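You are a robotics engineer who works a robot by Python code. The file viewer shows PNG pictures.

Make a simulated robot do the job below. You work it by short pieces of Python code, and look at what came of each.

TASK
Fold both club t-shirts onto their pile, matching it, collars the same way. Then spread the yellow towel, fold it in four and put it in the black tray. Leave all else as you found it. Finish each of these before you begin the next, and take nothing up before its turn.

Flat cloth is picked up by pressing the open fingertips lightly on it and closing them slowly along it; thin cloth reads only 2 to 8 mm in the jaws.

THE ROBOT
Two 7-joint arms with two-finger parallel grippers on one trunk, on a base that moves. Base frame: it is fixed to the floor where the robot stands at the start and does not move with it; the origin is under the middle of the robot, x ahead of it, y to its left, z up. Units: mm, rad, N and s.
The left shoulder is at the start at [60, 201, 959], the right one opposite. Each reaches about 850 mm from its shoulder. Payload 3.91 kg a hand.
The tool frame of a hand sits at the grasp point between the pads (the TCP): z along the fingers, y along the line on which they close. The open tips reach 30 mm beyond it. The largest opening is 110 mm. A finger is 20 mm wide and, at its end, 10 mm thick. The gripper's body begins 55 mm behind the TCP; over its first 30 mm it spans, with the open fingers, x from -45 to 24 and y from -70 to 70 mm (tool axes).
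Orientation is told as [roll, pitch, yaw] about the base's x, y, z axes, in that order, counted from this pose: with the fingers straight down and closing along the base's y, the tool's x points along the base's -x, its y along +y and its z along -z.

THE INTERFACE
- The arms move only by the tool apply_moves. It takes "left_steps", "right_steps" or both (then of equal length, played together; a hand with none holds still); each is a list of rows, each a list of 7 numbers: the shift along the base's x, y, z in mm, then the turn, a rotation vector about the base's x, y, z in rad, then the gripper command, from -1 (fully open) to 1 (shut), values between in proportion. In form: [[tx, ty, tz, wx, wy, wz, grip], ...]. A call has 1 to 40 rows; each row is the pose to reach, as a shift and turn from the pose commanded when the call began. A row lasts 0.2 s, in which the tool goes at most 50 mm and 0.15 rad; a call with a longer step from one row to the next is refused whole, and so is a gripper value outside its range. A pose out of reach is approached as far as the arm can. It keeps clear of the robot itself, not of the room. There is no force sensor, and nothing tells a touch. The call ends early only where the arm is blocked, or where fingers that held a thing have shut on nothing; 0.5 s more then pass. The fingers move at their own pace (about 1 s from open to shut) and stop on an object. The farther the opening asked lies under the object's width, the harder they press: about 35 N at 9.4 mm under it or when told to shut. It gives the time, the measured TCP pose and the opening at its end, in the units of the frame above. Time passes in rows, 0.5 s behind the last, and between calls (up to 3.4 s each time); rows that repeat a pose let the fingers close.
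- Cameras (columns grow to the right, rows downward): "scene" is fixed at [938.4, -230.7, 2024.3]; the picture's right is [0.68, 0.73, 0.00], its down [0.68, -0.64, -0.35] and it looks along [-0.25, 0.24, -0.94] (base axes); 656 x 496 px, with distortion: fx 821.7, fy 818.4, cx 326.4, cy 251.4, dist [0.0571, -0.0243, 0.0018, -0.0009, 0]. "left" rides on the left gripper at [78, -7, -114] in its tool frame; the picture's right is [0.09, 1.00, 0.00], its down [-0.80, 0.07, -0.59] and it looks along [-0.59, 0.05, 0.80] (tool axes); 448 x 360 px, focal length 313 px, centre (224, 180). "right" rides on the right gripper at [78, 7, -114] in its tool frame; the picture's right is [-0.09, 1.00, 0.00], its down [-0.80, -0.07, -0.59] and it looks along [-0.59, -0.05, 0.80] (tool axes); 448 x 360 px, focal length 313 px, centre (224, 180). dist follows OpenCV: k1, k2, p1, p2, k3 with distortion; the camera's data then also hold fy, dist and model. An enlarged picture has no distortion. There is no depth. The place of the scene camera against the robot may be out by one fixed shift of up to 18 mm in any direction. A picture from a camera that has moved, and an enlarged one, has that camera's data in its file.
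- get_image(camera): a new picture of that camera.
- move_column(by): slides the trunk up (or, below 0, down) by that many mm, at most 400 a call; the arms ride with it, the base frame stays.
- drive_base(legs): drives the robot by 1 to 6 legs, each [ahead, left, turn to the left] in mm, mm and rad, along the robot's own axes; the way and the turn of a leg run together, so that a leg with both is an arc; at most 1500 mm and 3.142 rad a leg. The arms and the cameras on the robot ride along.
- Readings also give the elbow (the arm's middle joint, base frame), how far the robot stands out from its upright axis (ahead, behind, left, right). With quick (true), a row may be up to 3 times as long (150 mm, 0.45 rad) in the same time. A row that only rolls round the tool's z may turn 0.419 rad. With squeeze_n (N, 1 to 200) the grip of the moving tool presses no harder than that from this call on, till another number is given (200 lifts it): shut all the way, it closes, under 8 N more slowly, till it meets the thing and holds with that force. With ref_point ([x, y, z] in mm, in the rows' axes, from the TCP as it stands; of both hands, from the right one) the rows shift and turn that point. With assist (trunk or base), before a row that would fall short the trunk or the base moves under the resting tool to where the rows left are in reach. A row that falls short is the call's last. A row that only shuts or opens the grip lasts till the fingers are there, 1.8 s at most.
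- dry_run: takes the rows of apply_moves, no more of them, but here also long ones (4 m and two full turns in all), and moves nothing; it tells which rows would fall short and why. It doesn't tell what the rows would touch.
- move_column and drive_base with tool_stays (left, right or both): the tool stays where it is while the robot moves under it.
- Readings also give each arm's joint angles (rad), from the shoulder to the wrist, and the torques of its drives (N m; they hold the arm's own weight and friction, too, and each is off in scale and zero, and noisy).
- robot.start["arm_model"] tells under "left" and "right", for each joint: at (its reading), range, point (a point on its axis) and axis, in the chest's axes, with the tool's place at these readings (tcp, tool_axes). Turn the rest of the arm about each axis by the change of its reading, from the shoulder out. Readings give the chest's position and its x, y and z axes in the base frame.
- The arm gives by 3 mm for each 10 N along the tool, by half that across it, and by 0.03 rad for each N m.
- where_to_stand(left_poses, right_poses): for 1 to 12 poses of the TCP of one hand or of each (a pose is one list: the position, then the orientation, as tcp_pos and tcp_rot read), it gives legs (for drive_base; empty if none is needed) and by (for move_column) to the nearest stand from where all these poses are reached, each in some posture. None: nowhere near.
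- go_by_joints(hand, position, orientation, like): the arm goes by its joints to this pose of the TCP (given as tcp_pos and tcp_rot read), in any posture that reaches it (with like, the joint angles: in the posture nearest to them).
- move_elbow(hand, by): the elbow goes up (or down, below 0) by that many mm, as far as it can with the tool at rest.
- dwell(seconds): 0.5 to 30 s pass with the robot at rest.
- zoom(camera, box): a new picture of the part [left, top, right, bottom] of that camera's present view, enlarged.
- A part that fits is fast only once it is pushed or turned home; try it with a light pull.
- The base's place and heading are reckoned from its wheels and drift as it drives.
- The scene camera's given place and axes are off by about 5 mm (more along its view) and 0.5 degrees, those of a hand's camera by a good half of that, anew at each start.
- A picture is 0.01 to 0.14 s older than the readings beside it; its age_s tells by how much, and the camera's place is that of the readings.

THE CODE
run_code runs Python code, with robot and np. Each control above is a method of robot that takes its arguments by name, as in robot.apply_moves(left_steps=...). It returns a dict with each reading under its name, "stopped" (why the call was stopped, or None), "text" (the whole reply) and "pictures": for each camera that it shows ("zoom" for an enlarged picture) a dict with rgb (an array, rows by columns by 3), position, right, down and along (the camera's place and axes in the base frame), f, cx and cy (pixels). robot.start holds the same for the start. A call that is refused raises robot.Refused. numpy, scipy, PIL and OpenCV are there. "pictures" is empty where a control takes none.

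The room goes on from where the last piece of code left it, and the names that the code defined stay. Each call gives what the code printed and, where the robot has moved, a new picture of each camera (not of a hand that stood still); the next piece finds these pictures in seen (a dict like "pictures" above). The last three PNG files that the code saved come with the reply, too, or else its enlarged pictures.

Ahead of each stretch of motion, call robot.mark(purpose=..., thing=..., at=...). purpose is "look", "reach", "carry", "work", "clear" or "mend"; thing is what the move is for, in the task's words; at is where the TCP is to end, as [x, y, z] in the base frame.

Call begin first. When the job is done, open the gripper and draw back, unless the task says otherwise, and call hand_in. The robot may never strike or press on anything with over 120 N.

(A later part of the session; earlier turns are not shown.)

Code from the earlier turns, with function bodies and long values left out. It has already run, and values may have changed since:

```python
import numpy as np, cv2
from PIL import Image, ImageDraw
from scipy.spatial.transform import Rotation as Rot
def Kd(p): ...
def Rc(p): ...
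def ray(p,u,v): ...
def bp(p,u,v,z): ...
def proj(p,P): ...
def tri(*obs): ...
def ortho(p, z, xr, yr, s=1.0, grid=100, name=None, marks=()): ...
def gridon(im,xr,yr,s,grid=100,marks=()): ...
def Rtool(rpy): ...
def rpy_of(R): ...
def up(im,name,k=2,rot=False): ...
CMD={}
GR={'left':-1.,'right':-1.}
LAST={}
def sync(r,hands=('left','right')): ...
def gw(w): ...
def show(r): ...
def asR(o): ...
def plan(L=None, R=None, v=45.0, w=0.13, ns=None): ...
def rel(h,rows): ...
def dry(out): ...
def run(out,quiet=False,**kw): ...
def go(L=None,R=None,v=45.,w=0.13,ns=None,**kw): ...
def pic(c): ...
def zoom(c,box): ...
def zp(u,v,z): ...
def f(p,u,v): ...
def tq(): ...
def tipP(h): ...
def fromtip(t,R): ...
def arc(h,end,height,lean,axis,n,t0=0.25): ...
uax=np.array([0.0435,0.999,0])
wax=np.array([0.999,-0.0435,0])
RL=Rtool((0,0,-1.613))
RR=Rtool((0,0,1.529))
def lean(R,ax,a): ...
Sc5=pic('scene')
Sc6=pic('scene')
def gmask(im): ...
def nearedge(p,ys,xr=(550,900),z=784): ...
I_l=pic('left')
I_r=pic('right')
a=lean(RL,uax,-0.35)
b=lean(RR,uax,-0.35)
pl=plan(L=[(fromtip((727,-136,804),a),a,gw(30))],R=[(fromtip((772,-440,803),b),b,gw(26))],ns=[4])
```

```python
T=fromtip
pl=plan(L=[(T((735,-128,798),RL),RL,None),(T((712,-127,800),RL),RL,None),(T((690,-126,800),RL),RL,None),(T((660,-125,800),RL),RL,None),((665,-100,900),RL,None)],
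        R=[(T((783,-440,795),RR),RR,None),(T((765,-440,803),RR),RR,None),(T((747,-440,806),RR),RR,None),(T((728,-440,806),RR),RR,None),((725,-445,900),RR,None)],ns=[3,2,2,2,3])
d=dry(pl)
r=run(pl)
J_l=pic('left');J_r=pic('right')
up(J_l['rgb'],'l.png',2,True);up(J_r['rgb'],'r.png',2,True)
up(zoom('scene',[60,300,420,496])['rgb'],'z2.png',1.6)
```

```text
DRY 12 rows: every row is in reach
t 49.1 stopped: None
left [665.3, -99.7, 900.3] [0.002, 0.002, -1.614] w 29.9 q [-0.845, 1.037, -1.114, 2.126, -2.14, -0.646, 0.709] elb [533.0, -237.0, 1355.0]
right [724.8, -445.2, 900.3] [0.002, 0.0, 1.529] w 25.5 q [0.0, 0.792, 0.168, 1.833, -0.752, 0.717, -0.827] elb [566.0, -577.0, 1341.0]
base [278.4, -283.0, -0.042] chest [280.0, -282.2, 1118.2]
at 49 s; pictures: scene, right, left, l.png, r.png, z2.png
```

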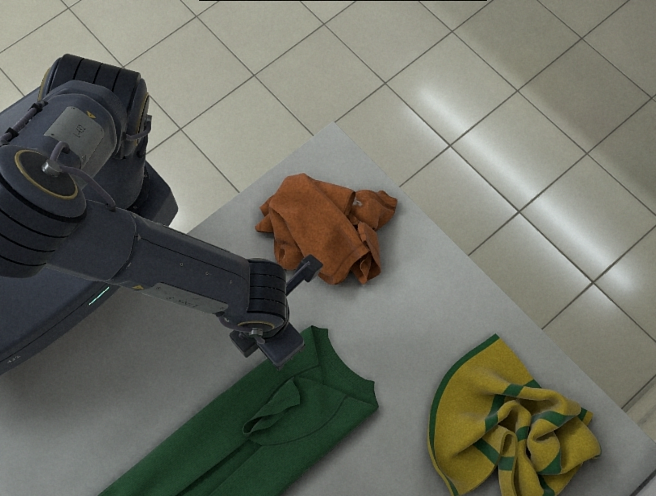

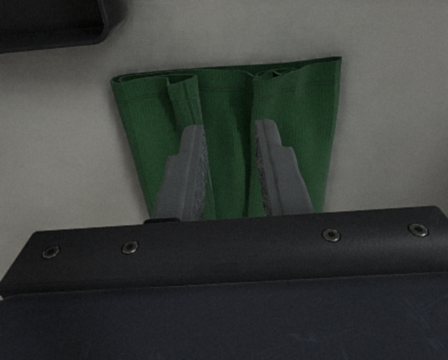

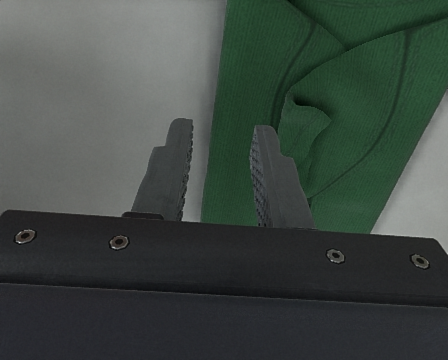

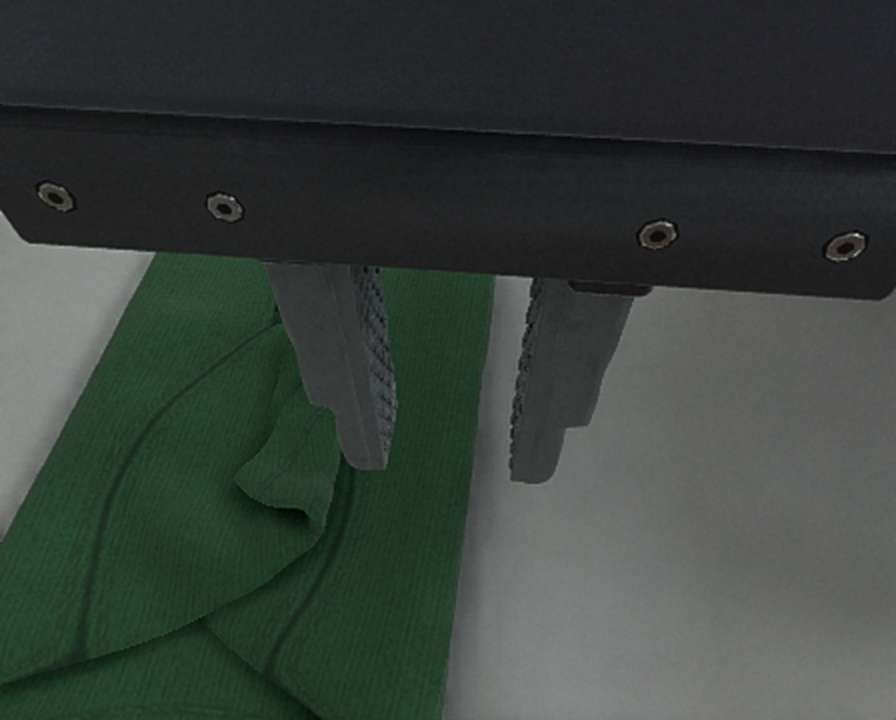

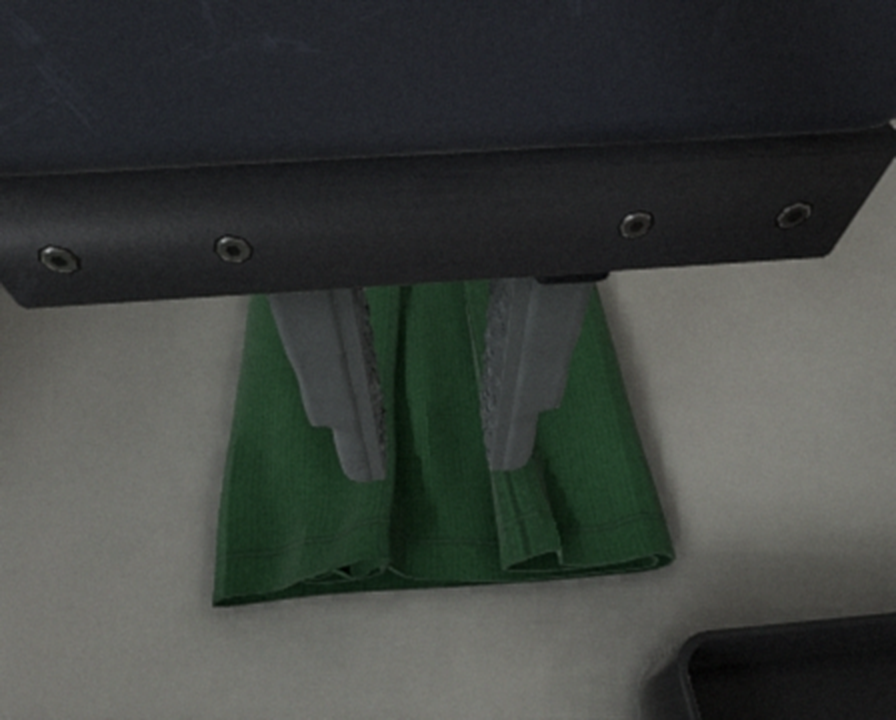

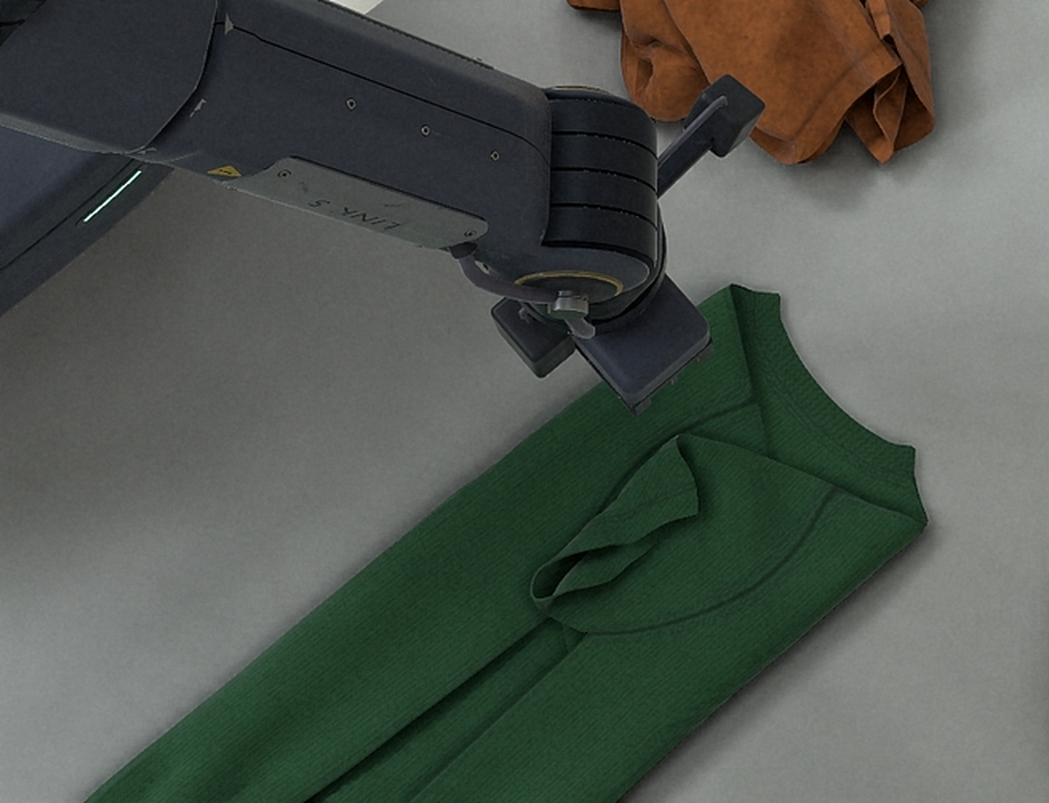

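```python
Sc7=pic('scene')
a=ortho(J_r,786,(600,900),(-500,30),1.8);b=ortho(J_l,786,(600,900),(-500,30),1.8);c=ortho(Sc7,786,(600,900),(-500,30),1.8)
b[:,int(300*1.8):]=a[:,int(300*1.8):]
Image.fromarray(np.vstack([gridon(b,(600,900),(-500,30),1.8,25),gridon(c,(600,900),(-500,30),1.8,25)])).save('o.png')
open('/workdir/k.py','w').write('''
AM=robot.start['arm_model']
def fk(h,q):
    m=AM[h];R=np.eye(3);t=np.zeros(3);pts=[];axs=[]
    for i in range(7):
        p=R@np.array(m['point'][i])+t;a=R@np.array(m['axis'][i]);a/=np.linalg.norm(a);pts.append(p);axs.append(a)
        Q=Rot.from_rotvec(a*(q[i]-m['at'][i])).as_matrix();R=Q@R;t=Q@(t-p)+p
    return R@np.array(m['tcp'])+t,R@np.array(m['tool_axes']).T,np.array(pts),np.array(axs)
def tochest(base,cz,p,R):
    B=Rot.from_euler('z',base[2]).as_matrix(); return B.T@(np.array(p,float)-np.array([base[0]+3,base[1],cz])),B.T@R
def ik(h,p,R,q0,it=60,qpref=None):
    q=np.array(q0,float);rg=np.array(AM[h]['range'])
    for _ in range(it):
        t,Rt,pts,axs=fk(h,q)
        e=np.r_[(p-t)/300,Rot.from_matrix(R@Rt.T).as_rotvec()]
        J=np.vstack([np.cross(axs,t-pts).T/300,axs.T])
        Jp=J.T@np.linalg.inv(J@J.T+1e-3*np.eye(6)); dq=Jp@e
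        if qpref is not None and _<it-15: dq+=(np.eye(7)-Jp@J)@(0.3*(np.array(qpref)-q))
        dq*=min(1,0.3/np.abs(dq).max()) if np.abs(dq).max()>0 else 1
        q=np.clip(q+dq,rg[:,0]+.03,rg[:,1]-.03)
    t,Rt,pts,axs=fk(h,q)
    return q,np.linalg.norm(p-t),Rot.from_matrix(R@Rt.T).magnitude()
''')
exec(open('/workdir/k.py').read())
for h in('left','right'):
    t,R,_,_=fk(h,LAST[h+'_joint angles']); print(t,tochest(LAST['robot x, y, heading'],LAST['chest position'][2],*CMD[h])[0])
RN=lean(Rtool((0,0,-0.05)),uax,-0.3); RF=lean(Rtool((0,0,-np.pi-0.05)),uax,0.12)
pl=plan(L=[(T((815,-40,860),RF),RF,None),(T((815,-40,782),RF),RF,None),(T((805,-240,930),RF),RF,None),(T((795,-430,795),RF),RF,None)],
        R=[(T((678,-35,860),RN),RN,None),(T((678,-35,782),RN),RN,None),(T((668,-235,930),RN),RN,None),(T((658,-425,795),RN),RN,None)])
d=dry(pl)
```

```text
[ 376.242778    198.77501603 -216.38575483] [ 375.57797402  198.94508145 -218.2       ]
[ 450.93674549 -143.29953657 -215.68453427] [ 450.01080211 -143.23141409 -218.2       ]
DRY 27 rows: every row is in reach
at 49 s; pictures: scene, o.png
```

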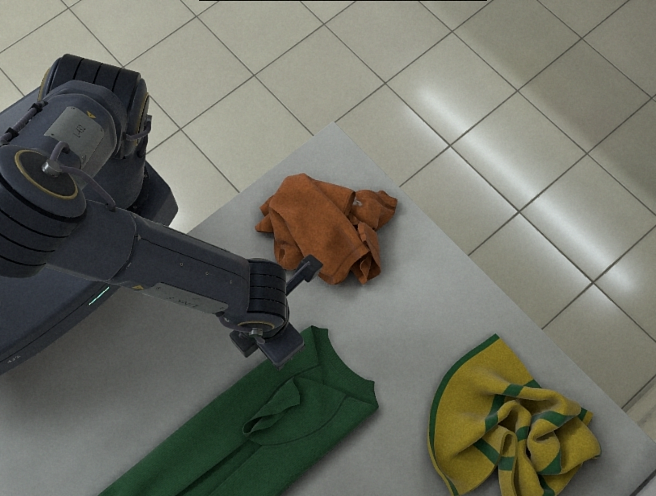

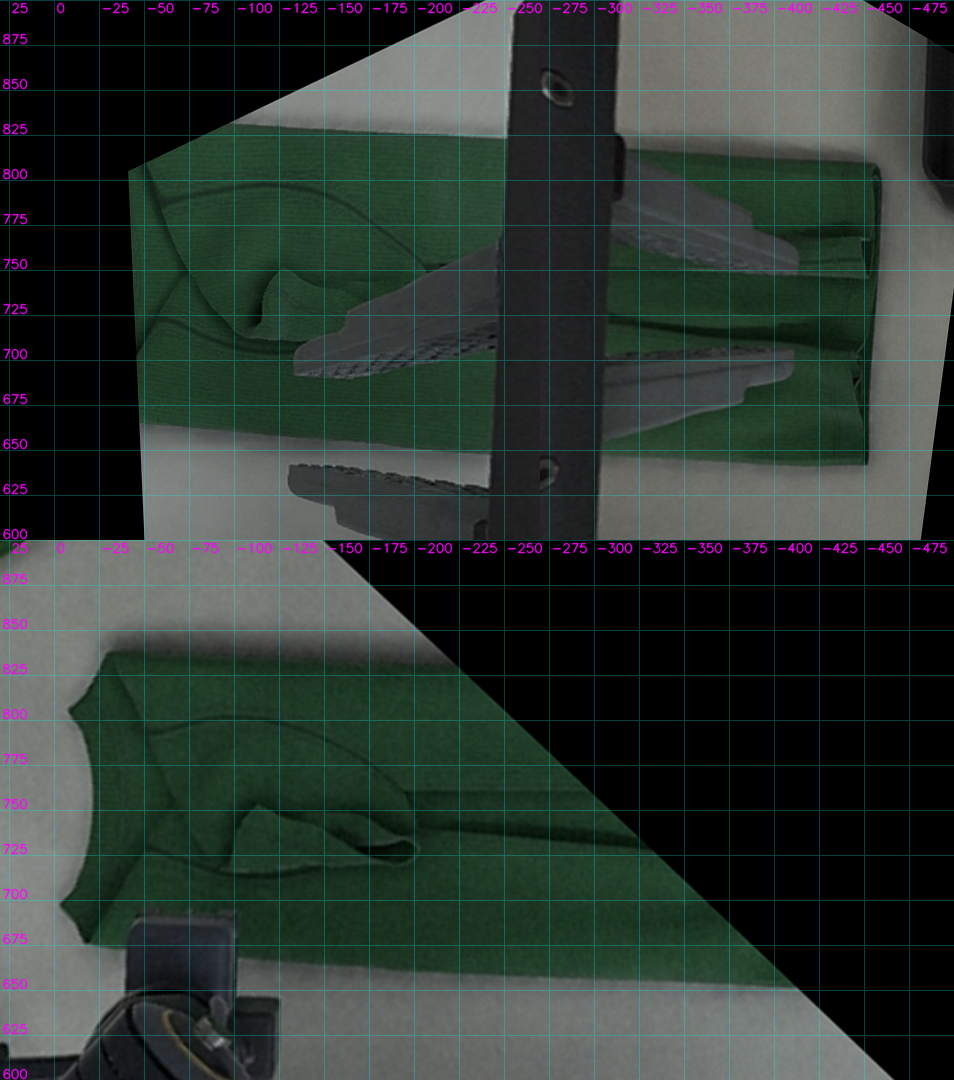

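```python
RN=lean(lean(Rtool((0,0,-0.05)),uax,-0.3),wax,-0.05); RF=lean(lean(Rtool((0,0,-np.pi-0.05)),uax,0.12),wax,-0.05)
robot.mark(purpose='reach',thing='green club t-shirt',at=[682,-34,810])
pl=plan(L=[(T((830,-50,865),RF),RF,gw(34)),(T((818,-44,825),RF),RF,None)],R=[(T((680,-120,865),RN),RN,gw(34)),(T((682,-34,825),RN),RN,None)],ns=[0,4])
d=dry(pl)
if 'every row' in d['text']:
    r=run(pl)
    K_l=pic('left');K_r=pic('right')
    a=ortho(K_r,786,(620,880),(-130,50),3);b=ortho(K_l,786,(620,880),(-130,50),3)
    Image.fromarray(np.hstack([gridon(b,(620,880),(-130,50),3,20),gridon(a,(620,880),(-130,50),3,20)])).save('o.png')
```

```text
DRY 17 rows: every row is in reach
t 55.0 stopped: None
left [822.0, -41.8, 854.6] [0.054, -0.12, 3.086] w 32.8 q [-0.257, 1.133, -0.757, 1.367, -2.681, -0.918, -0.45] elb [641.0, -120.0, 1280.0]
right [673.0, -32.1, 853.7] [-0.051, -0.304, -0.035] w 34.6 q [-0.873, 1.475, 0.262, 1.14, -0.977, 0.956, 1.62] elb [554.9, -264.0, 1237.0]
base [278.4, -283.0, -0.042] chest [280.3, -280.4, 1118.3]
at 55 s; pictures: scene, right, left, o.png
```

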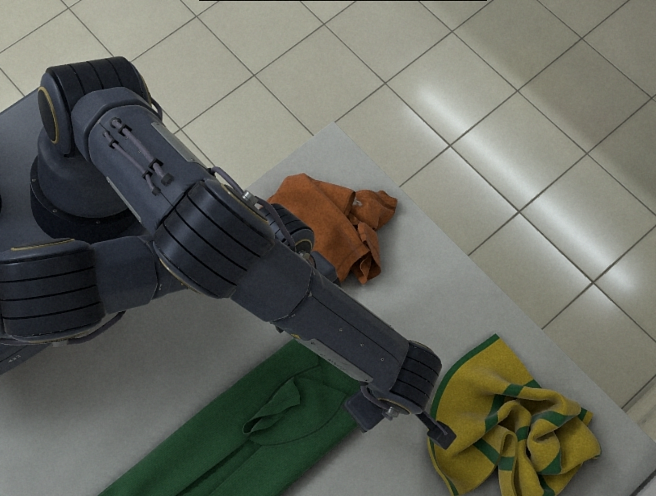

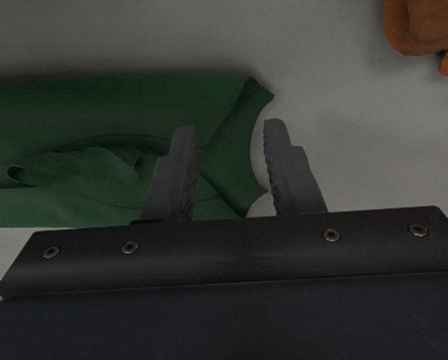

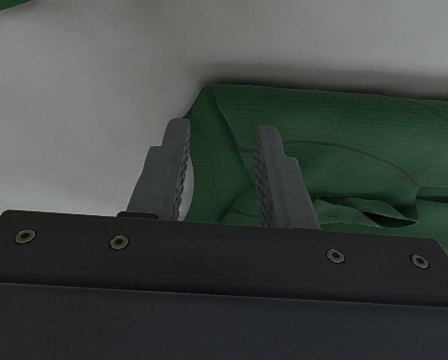

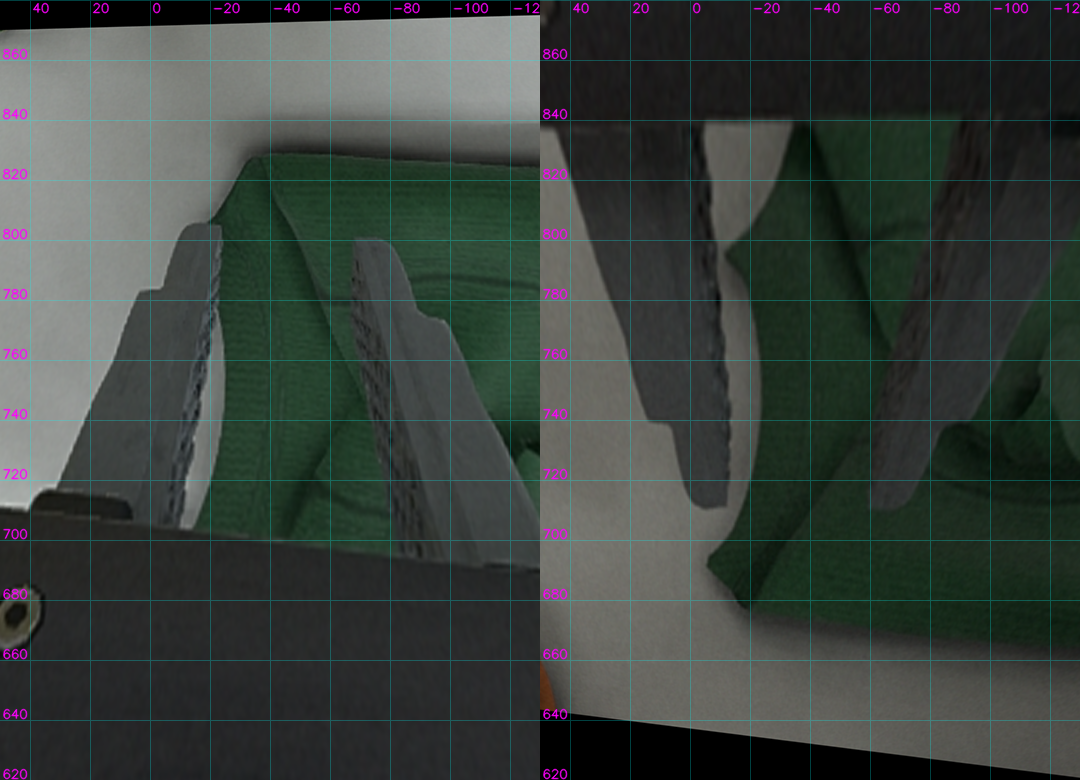

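```python
r=go(L=[(T((812,-41,795),RF),RF,None),(T((812,-41,782.5),RF),RF,None)],R=[(T((688,-31,797),RN),RN,None),(T((688,-31,784),RN),RN,None)],ns=[2,2]); tq()
print({h:(np.array(LAST[h+'_tcp_pos'])-CMD[h][0]).round(1) for h in CMD})
up(pic('left')['rgb'],'l.png',2,True);up(pic('right')['rgb'],'r.png',2,True)
```

```text
t 56.6 stopped: None
left [816.3, -39.0, 814.0] [0.058, -0.12, 3.086] w 32.8 q [-0.239, 1.237, -0.798, 1.358, -2.553, -0.869, -0.538] elb [655.0, -130.0, 1249.0]
right [680.6, -29.2, 815.2] [-0.054, -0.298, -0.037] w 30.7 q [-0.86, 1.576, 0.244, 1.056, -0.988, 0.927, 1.604] elb [559.0, -254.0, 1206.0]
base [278.4, -283.0, -0.042] chest [279.8, -280.8, 1119.2]
tq [-6.23, -15.31, -1.72, -3.98, 0.05, 0.19, 0.03] [-4.59, -15.2, 1.9, -3.32, 0.34, -0.34, -0.04]
{'left': array([0.6, 0.7, 1.8]), 'right': array([ 1.4, -0. ,  2.6])}
at 57 s; pictures: scene, right, left, l.png, r.png
```

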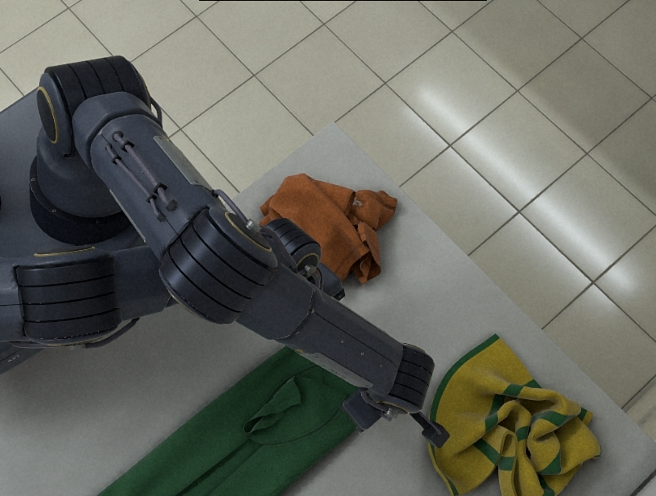

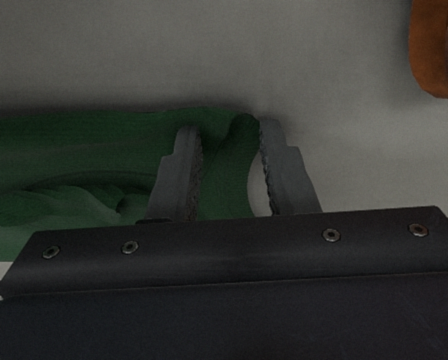

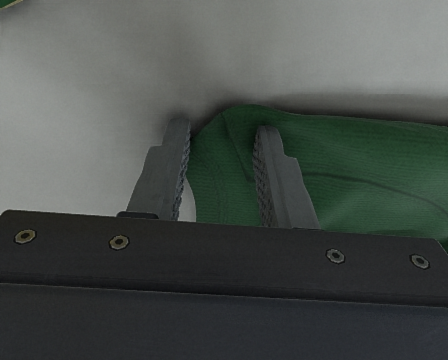

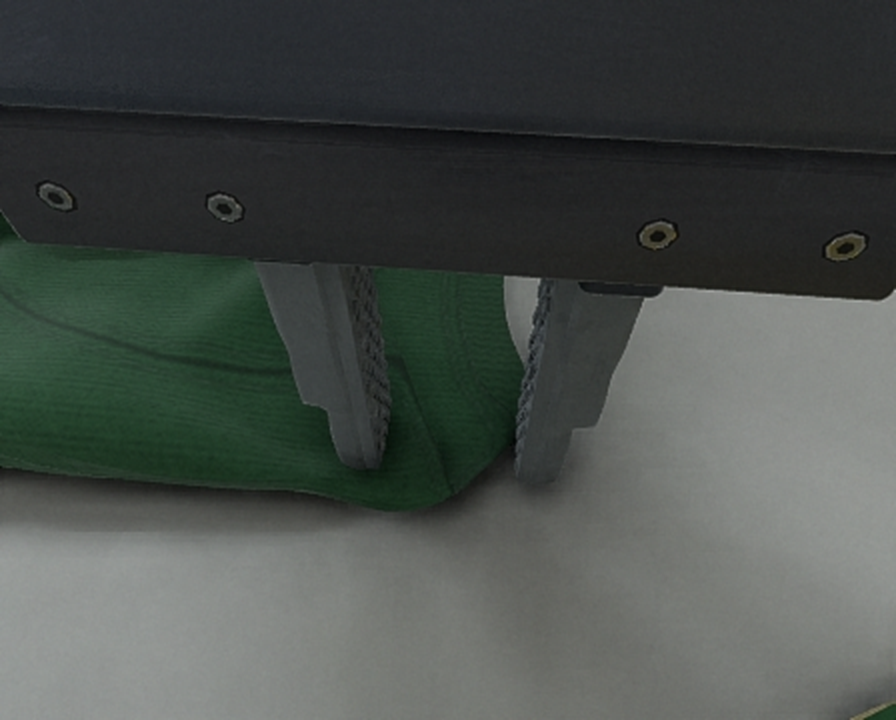

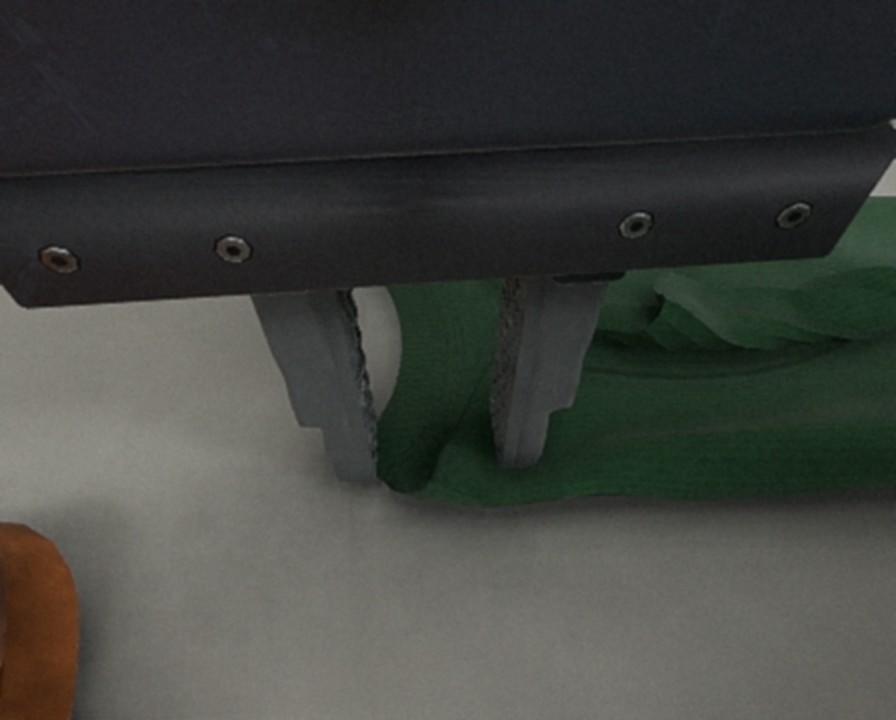

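```python
r=go(L=[(T((812,-33,782.7),RF),RF,1),(None,None,1)],R=[(T((688,-23,784.7),RN),RN,1),(None,None,1)],ns=[6,2]); tq()
up(pic('left')['rgb'],'l.png',2,True);up(pic('right')['rgb'],'r.png',2,True)
```

```text
t 58.3 stopped: None
left [816.8, -32.5, 814.4] [0.056, -0.126, 3.082] w 2.6 q [-0.227, 1.237, -0.801, 1.347, -2.559, -0.88, -0.546] elb [656.0, -126.0, 1248.0]
right [681.1, -22.0, 815.9] [-0.054, -0.3, -0.037] w 2.1 q [-0.871, 1.592, 0.25, 1.018, -0.979, 0.944, 1.592] elb [557.0, -250.0, 1201.0]
base [278.4, -283.0, -0.042] chest [279.7, -281.0, 1119.2]
tq [-5.76, -14.28, -2.26, -3.47, -0.16, 0.29, 0.04] [-4.37, -15.84, 1.66, -3.16, 0.22, -0.36, -0.05]
at 58 s; pictures: scene, right, left, l.png, r.png
```

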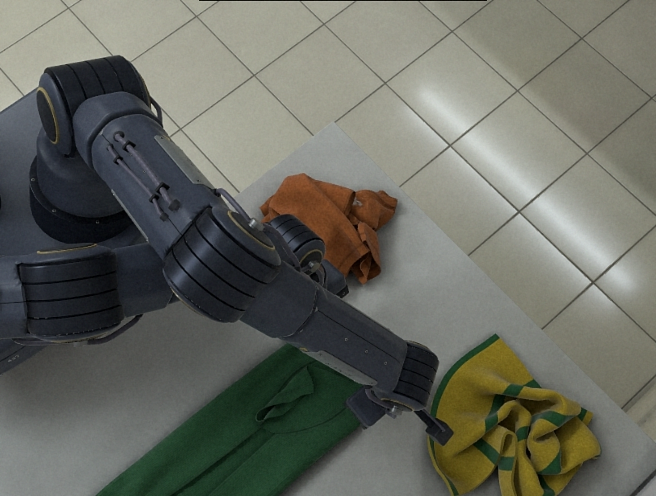

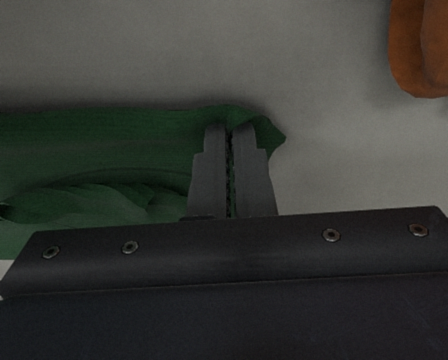

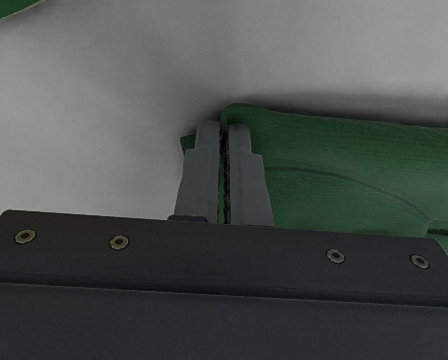

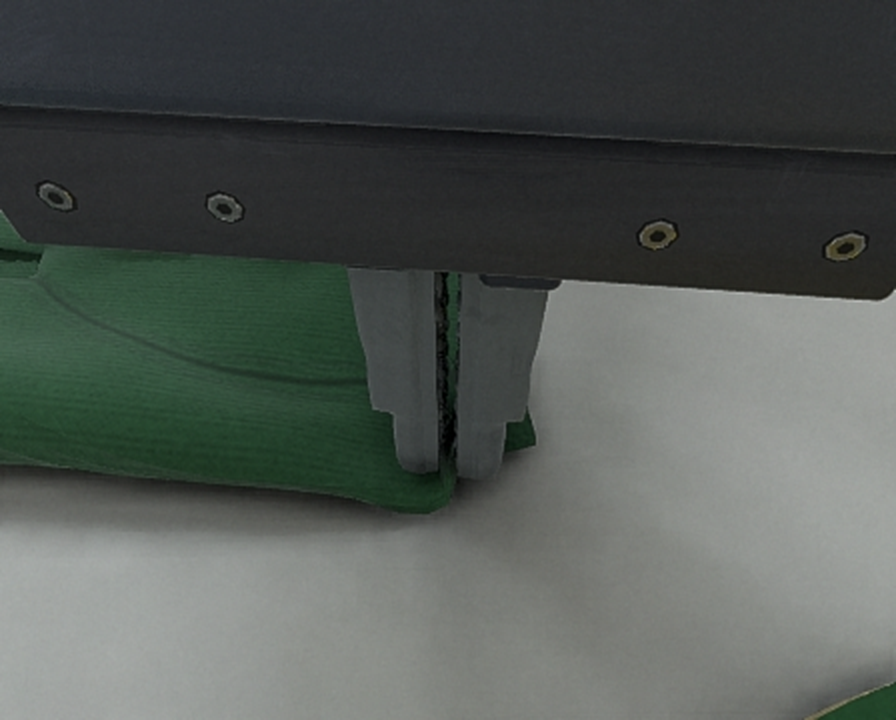

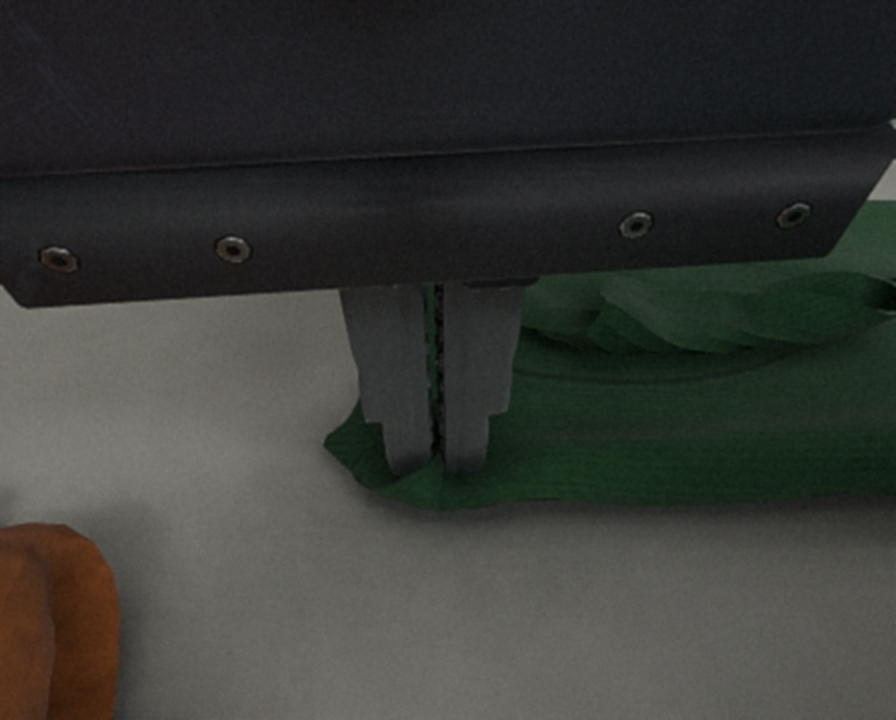

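```python
robot.mark(purpose='work',thing='green club t-shirt',at=[688,0,850])
pl=plan(L=[(T((813,-12,822),RF),RF,None)],R=[(T((689,-2,824),RN),RN,None)],ns=[4])
d=dry(pl); r=run(pl)
up(pic('left')['rgb'],'l.png',2,True);up(pic('right')['rgb'],'r.png',2,True)
```

```text
DRY 4 rows: every row is in reach
t 59.6 stopped: None
left [816.9, -10.2, 851.8] [0.054, -0.126, 3.082] w 2.6 q [-0.222, 1.143, -0.815, 1.365, -2.628, -0.932, -0.546] elb [645.0, -111.0, 1274.0]
right [680.8, 0.3, 852.7] [-0.052, -0.298, -0.037] w 1.8 q [-0.904, 1.567, 0.284, 0.939, -0.932, 1.037, 1.532] elb [549.0, -246.0, 1211.0]
base [278.4, -283.0, -0.042] chest [280.3, -280.1, 1119.1]
at 60 s; pictures: scene, right, left, l.png, r.png
```

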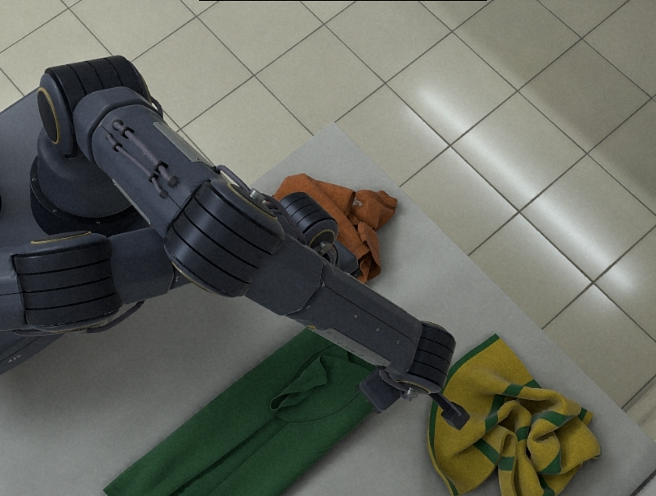

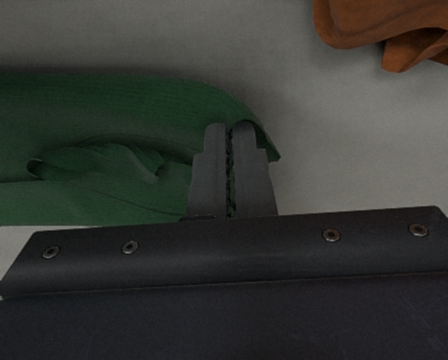

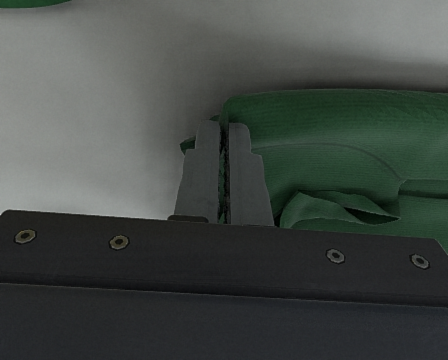

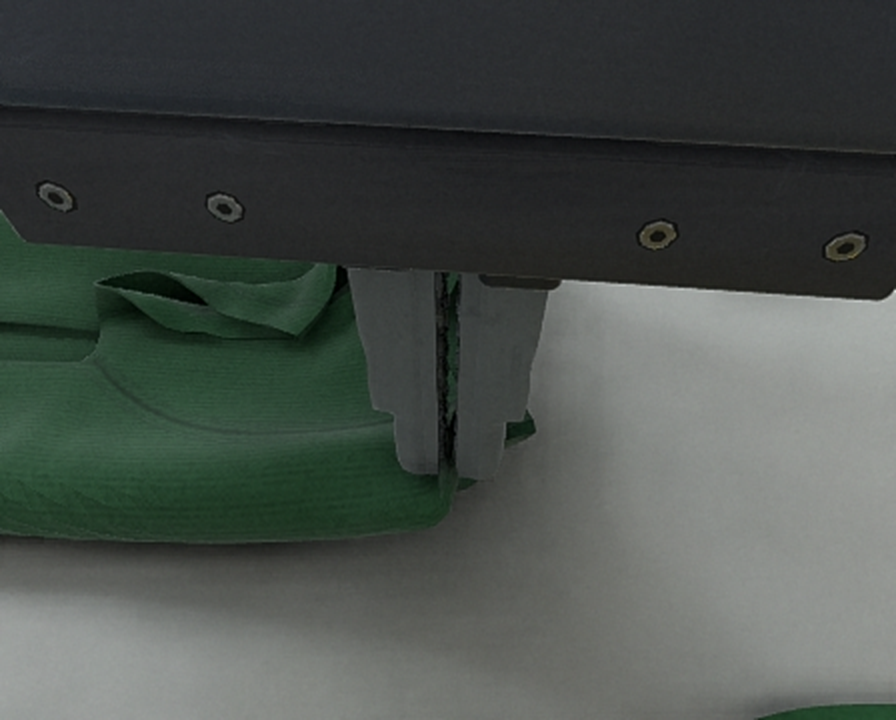

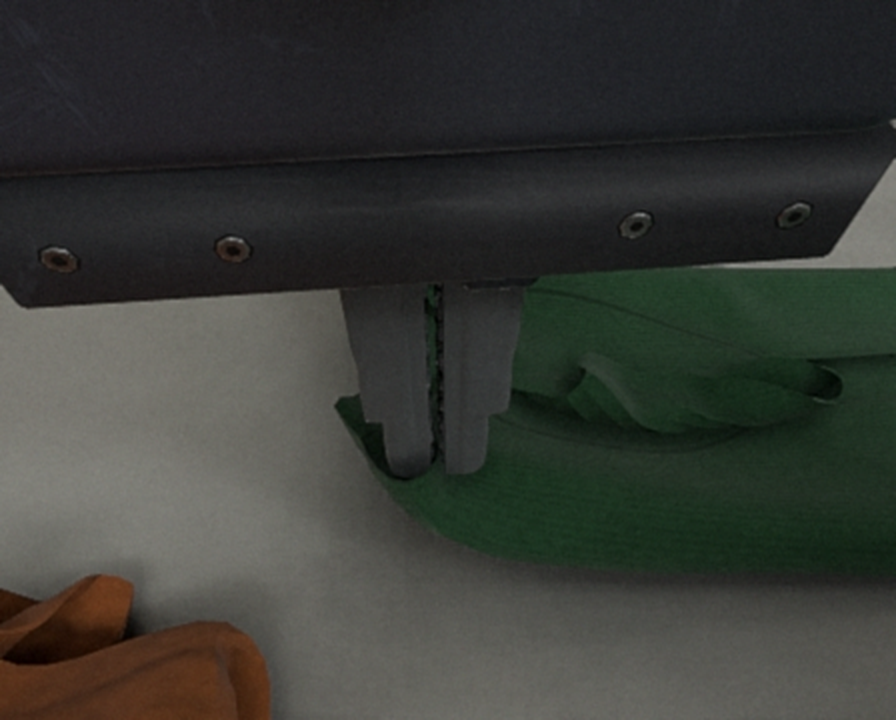

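```python
Sc8=pic('scene')
ortho(Sc8,786,(600,900),(-500,30),1.8,grid=25,name='o.png')
def arc2(h,end,height,Rend,n,t0=0.15,t1=0.9):
    a=tipP(h); e=np.array(end,float); R_=CMD[h][1]; rows=[]; rv=Rot.from_matrix(Rend@R_.T).as_rotvec()
    for j in range(1,n+1):
        t=j/n; ph=np.pi*t; s=(1-np.cos(ph))/2
        tip=a+(e-a)*s; tip[2]=a[2]+(e[2]-a[2])*t+height*np.sin(ph)
        k=np.clip((t-t0)/(t1-t0),0,1)
        R=Rot.from_rotvec(rv*k).as_matrix()@R_
        rows.append((fromtip(tip,R),R,GR[h]))
    return rows
for ln in (0.65,0.55,0.45):
    RN2=lean(lean(Rtool((0,0,-0.05)),uax,-0.33),wax,ln); RF2=lean(lean(Rtool((0,0,-np.pi-0.05)),uax,0.0),wax,ln)
    pl={'left':arc2('left',(790,-405,806),85,RF2,20),'right':arc2('right',(666,-396,808),85,RN2,20)}
    print(ln,RF2[:,2].round(2));d=dry(pl)
```

```text
0.65 [ 0.03  0.6  -0.8 ]
DRY 20 rows: left hand would fall short: row 9, 10, 11, 12 (row 9: the arm would meet the other arm; short by 22.0 mm and 0.035 rad; another posture of the arm reaches the last pose; with assist the robot looks for a place from which the rows are in reach)
0.55 [ 0.02  0.52 -0.85]
DRY 20 rows: left hand would fall short: row 11, 12 (row 11: the arm would meet the other arm; short by 26.0 mm and 0.035 rad; no clear posture reaches the last pose from here; it does with the base 100.0 mm ahead and 0.0 to the left and the trunk moved by -300.0; with assist the robot looks for a place from which the rows are in reach)
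0.45 [ 0.02  0.43 -0.9 ]
DRY 20 rows: left hand would fall short: row 13 (row 13: the arm would meet the other arm; short by 25.0 mm and 0.035 rad; no clear posture reaches the last pose from here; it does with the base 71.0 mm ahead and -71.0 to the left and the trunk moved by -150.0; with assist the robot looks for a place from which the rows are in reach)
at 60 s; pictures: scene, o.png
```

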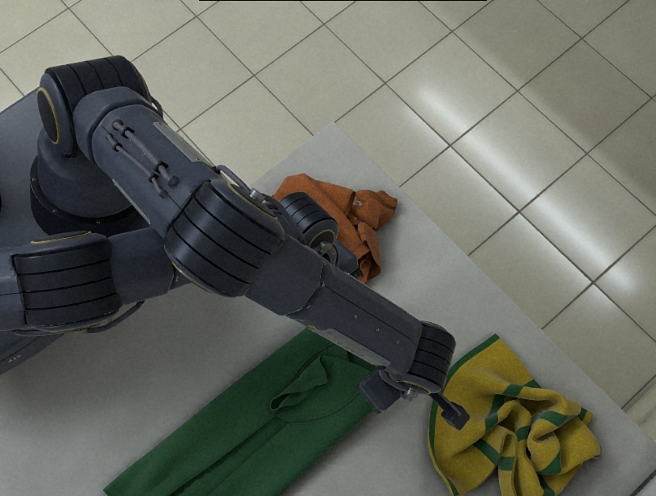

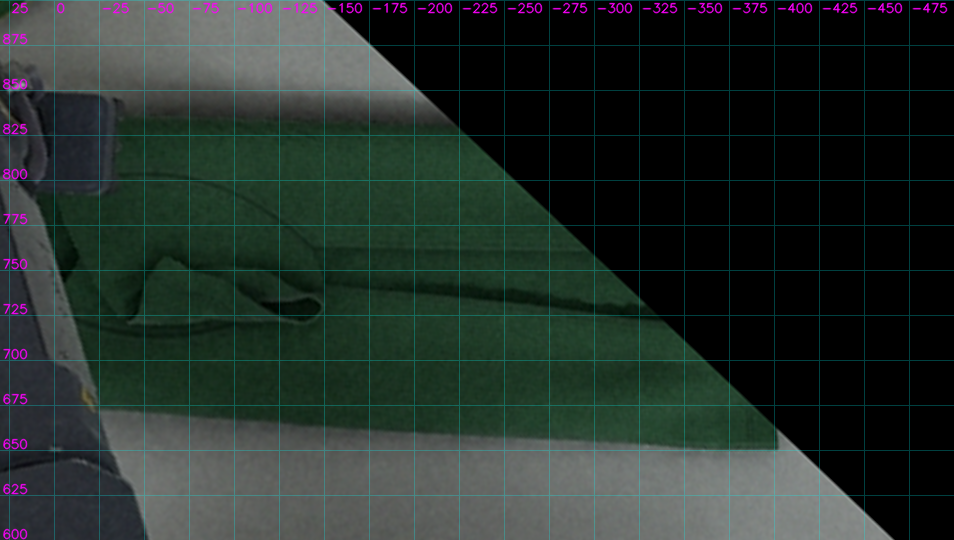

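```python
def trial(ln,pn,pf,h,t0,t1=0.95,n=20):
    RN2=lean(lean(Rtool((0,0,-0.05)),uax,pn),wax,ln); RF2=lean(lean(Rtool((0,0,-np.pi-0.05)),uax,pf),wax,ln)
    pl={'left':arc2('left',(790,-405,806),h,RF2,n,t0,t1),'right':arc2('right',(666,-396,808),h,RN2,n,t0,t1)}
    print((ln,pn,pf,h,t0),end=' ');d=dry(pl); return pl,d
for a in [(0.5,-0.33,0.12,70,0.55),(0.5,-0.5,0.12,70,0.55),(0.5,-0.5,0.05,70,0.3),(0.4,-0.45,0.12,70,0.55),(0.3,-0.4,0.12,70,0.55),(0.6,-0.55,0.0,70,0.5)]: trial(*a)
```

```text
(0.5, -0.33, 0.12, 70, 0.55) DRY 20 rows: every row is in reach
(0.5, -0.5, 0.12, 70, 0.55) DRY 20 rows: every row is in reach
(0.5, -0.5, 0.05, 70, 0.3) DRY 20 rows: every row is in reach
(0.4, -0.45, 0.12, 70, 0.55) DRY 20 rows: every row is in reach
(0.3, -0.4, 0.12, 70, 0.55) DRY 20 rows: every row is in reach
(0.6, -0.55, 0.0, 70, 0.5) DRY 20 rows: every row is in reach
at 60 s; pictures: scene
```

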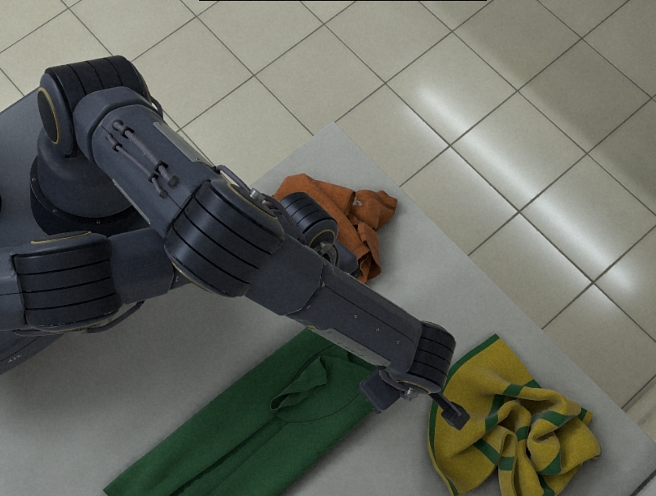

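```python
pl,d=trial(0.5,-0.38,0.10,70,0.55)
if 'every row' in d['text']:
    robot.mark(purpose='work',thing='green club t-shirt',at=pl['right'][-1][0].round().tolist())
    r=run(pl)
    L_l=pic('left');L_r=pic('right')
    up(L_l['rgb'],'l.png',2,True);up(L_r['rgb'],'r.png',2,True)
    ortho(pic('scene'),790,(600,900),(-500,30),1.8,grid=25,name='o.png')
```

```text
(0.5, -0.38, 0.1, 70, 0.55) DRY 20 rows: every row is in reach
t 64.8 stopped: None
left [793.5, -419.4, 832.9] [-0.497, -0.087, -3.142] w 2.6 q [-0.791, 1.89, -1.143, 0.337, -2.553, -1.662, 0.621] elb [561.0, -343.0, 1097.0]
right [655.2, -409.4, 832.4] [0.532, -0.328, -0.239] w 1.8 q [0.651, 1.047, 0.515, 2.283, -2.789, 0.457, 2.391] elb [552.0, -720.0, 1217.0]
base [278.4, -283.0, -0.042] chest [280.0, -283.4, 1118.3]
at 65 s; pictures: scene, right, left, l.png, r.png, o.png
```

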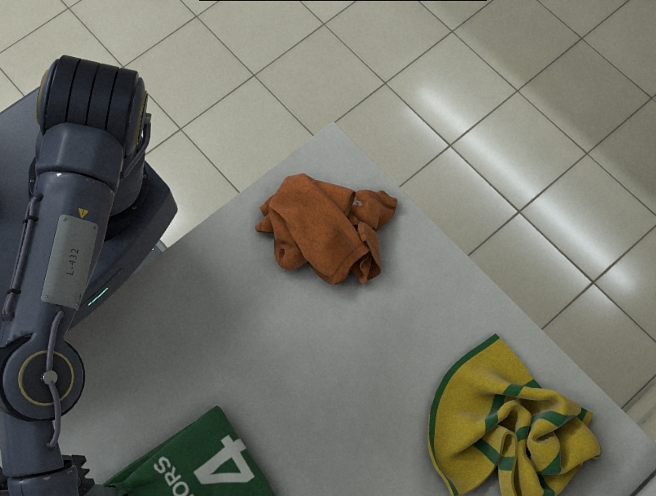

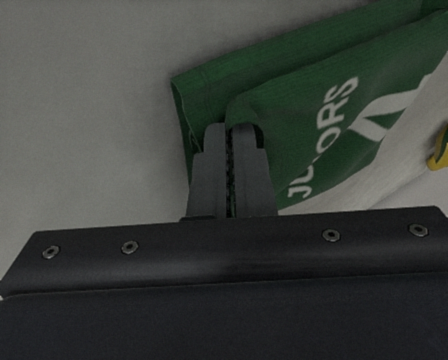

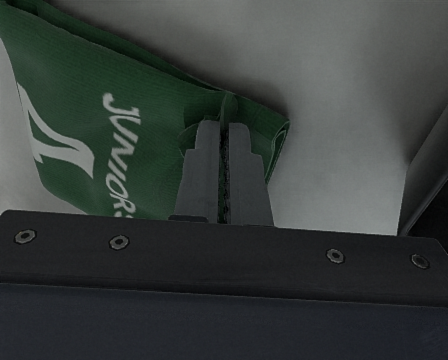

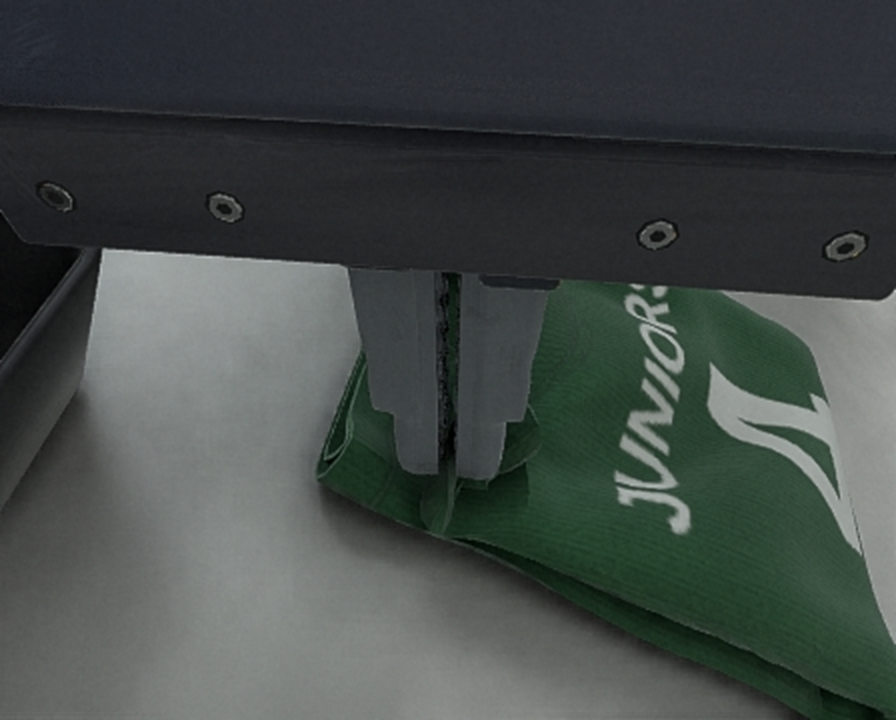

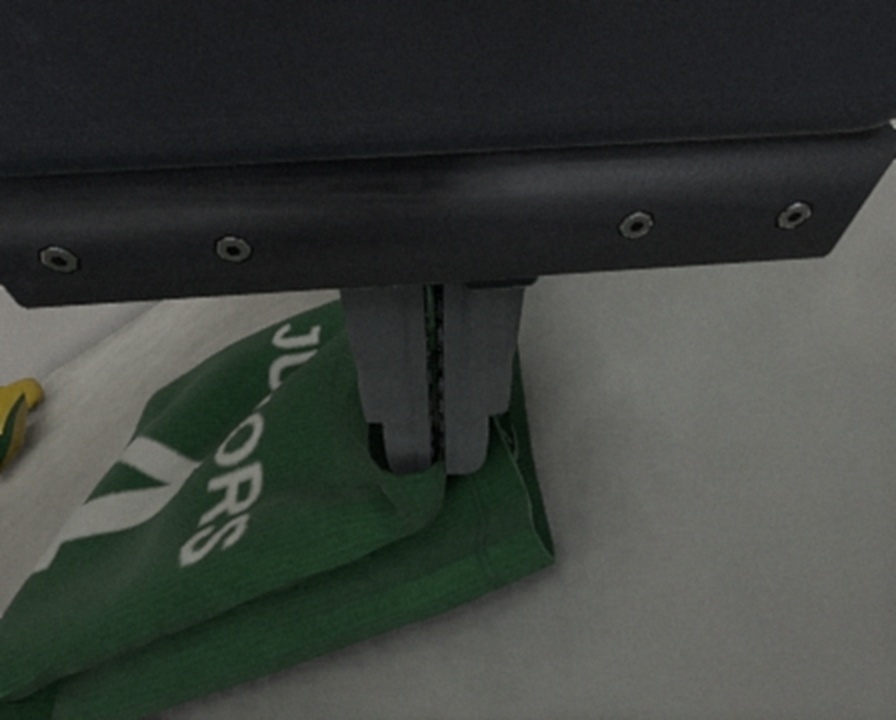

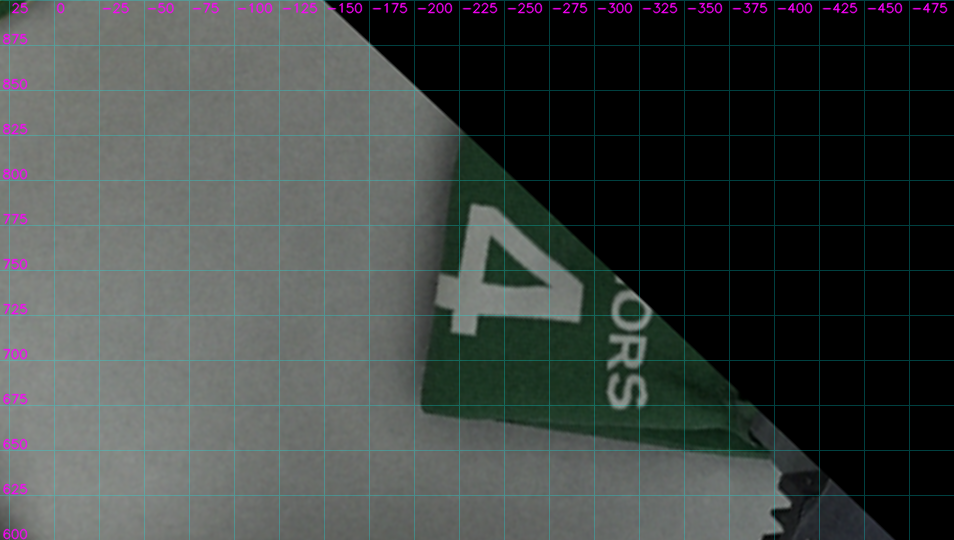

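```python
print('hem far',bp(*f(L_l,318,478),785).round(),'side',bp(*f(L_l,790,718),785).round())
print('hem near',bp(*f(L_r,553,562),782).round(),'side',bp(*f(L_r,165,718),783).round())
print(tipP('left'),tipP('right'))
a=ortho(L_r,790,(600,880),(-480,-170),2.5);b=ortho(L_l,790,(600,880),(-480,-170),2.5)
Image.fromarray(np.hstack([gridon(b,(600,880),(-480,-170),2.5,20),gridon(a,(600,880),(-480,-170),2.5,20)])).save('o.png')
up(zoom('left',[130,60,300,200])['rgb'],'z1.png',2,True);up(zoom('right',[150,50,320,190])['rgb'],'z2.png',2,True)
```

```text
hem far [ 799. -432.  785.] side [ 832. -270.  785.]
hem near [ 642. -407.  782.] side [ 654. -283.  783.]
[ 790. -405.  806.] [ 666. -396.  808.]
at 65 s; pictures: o.png, z1.png, z2.png
```

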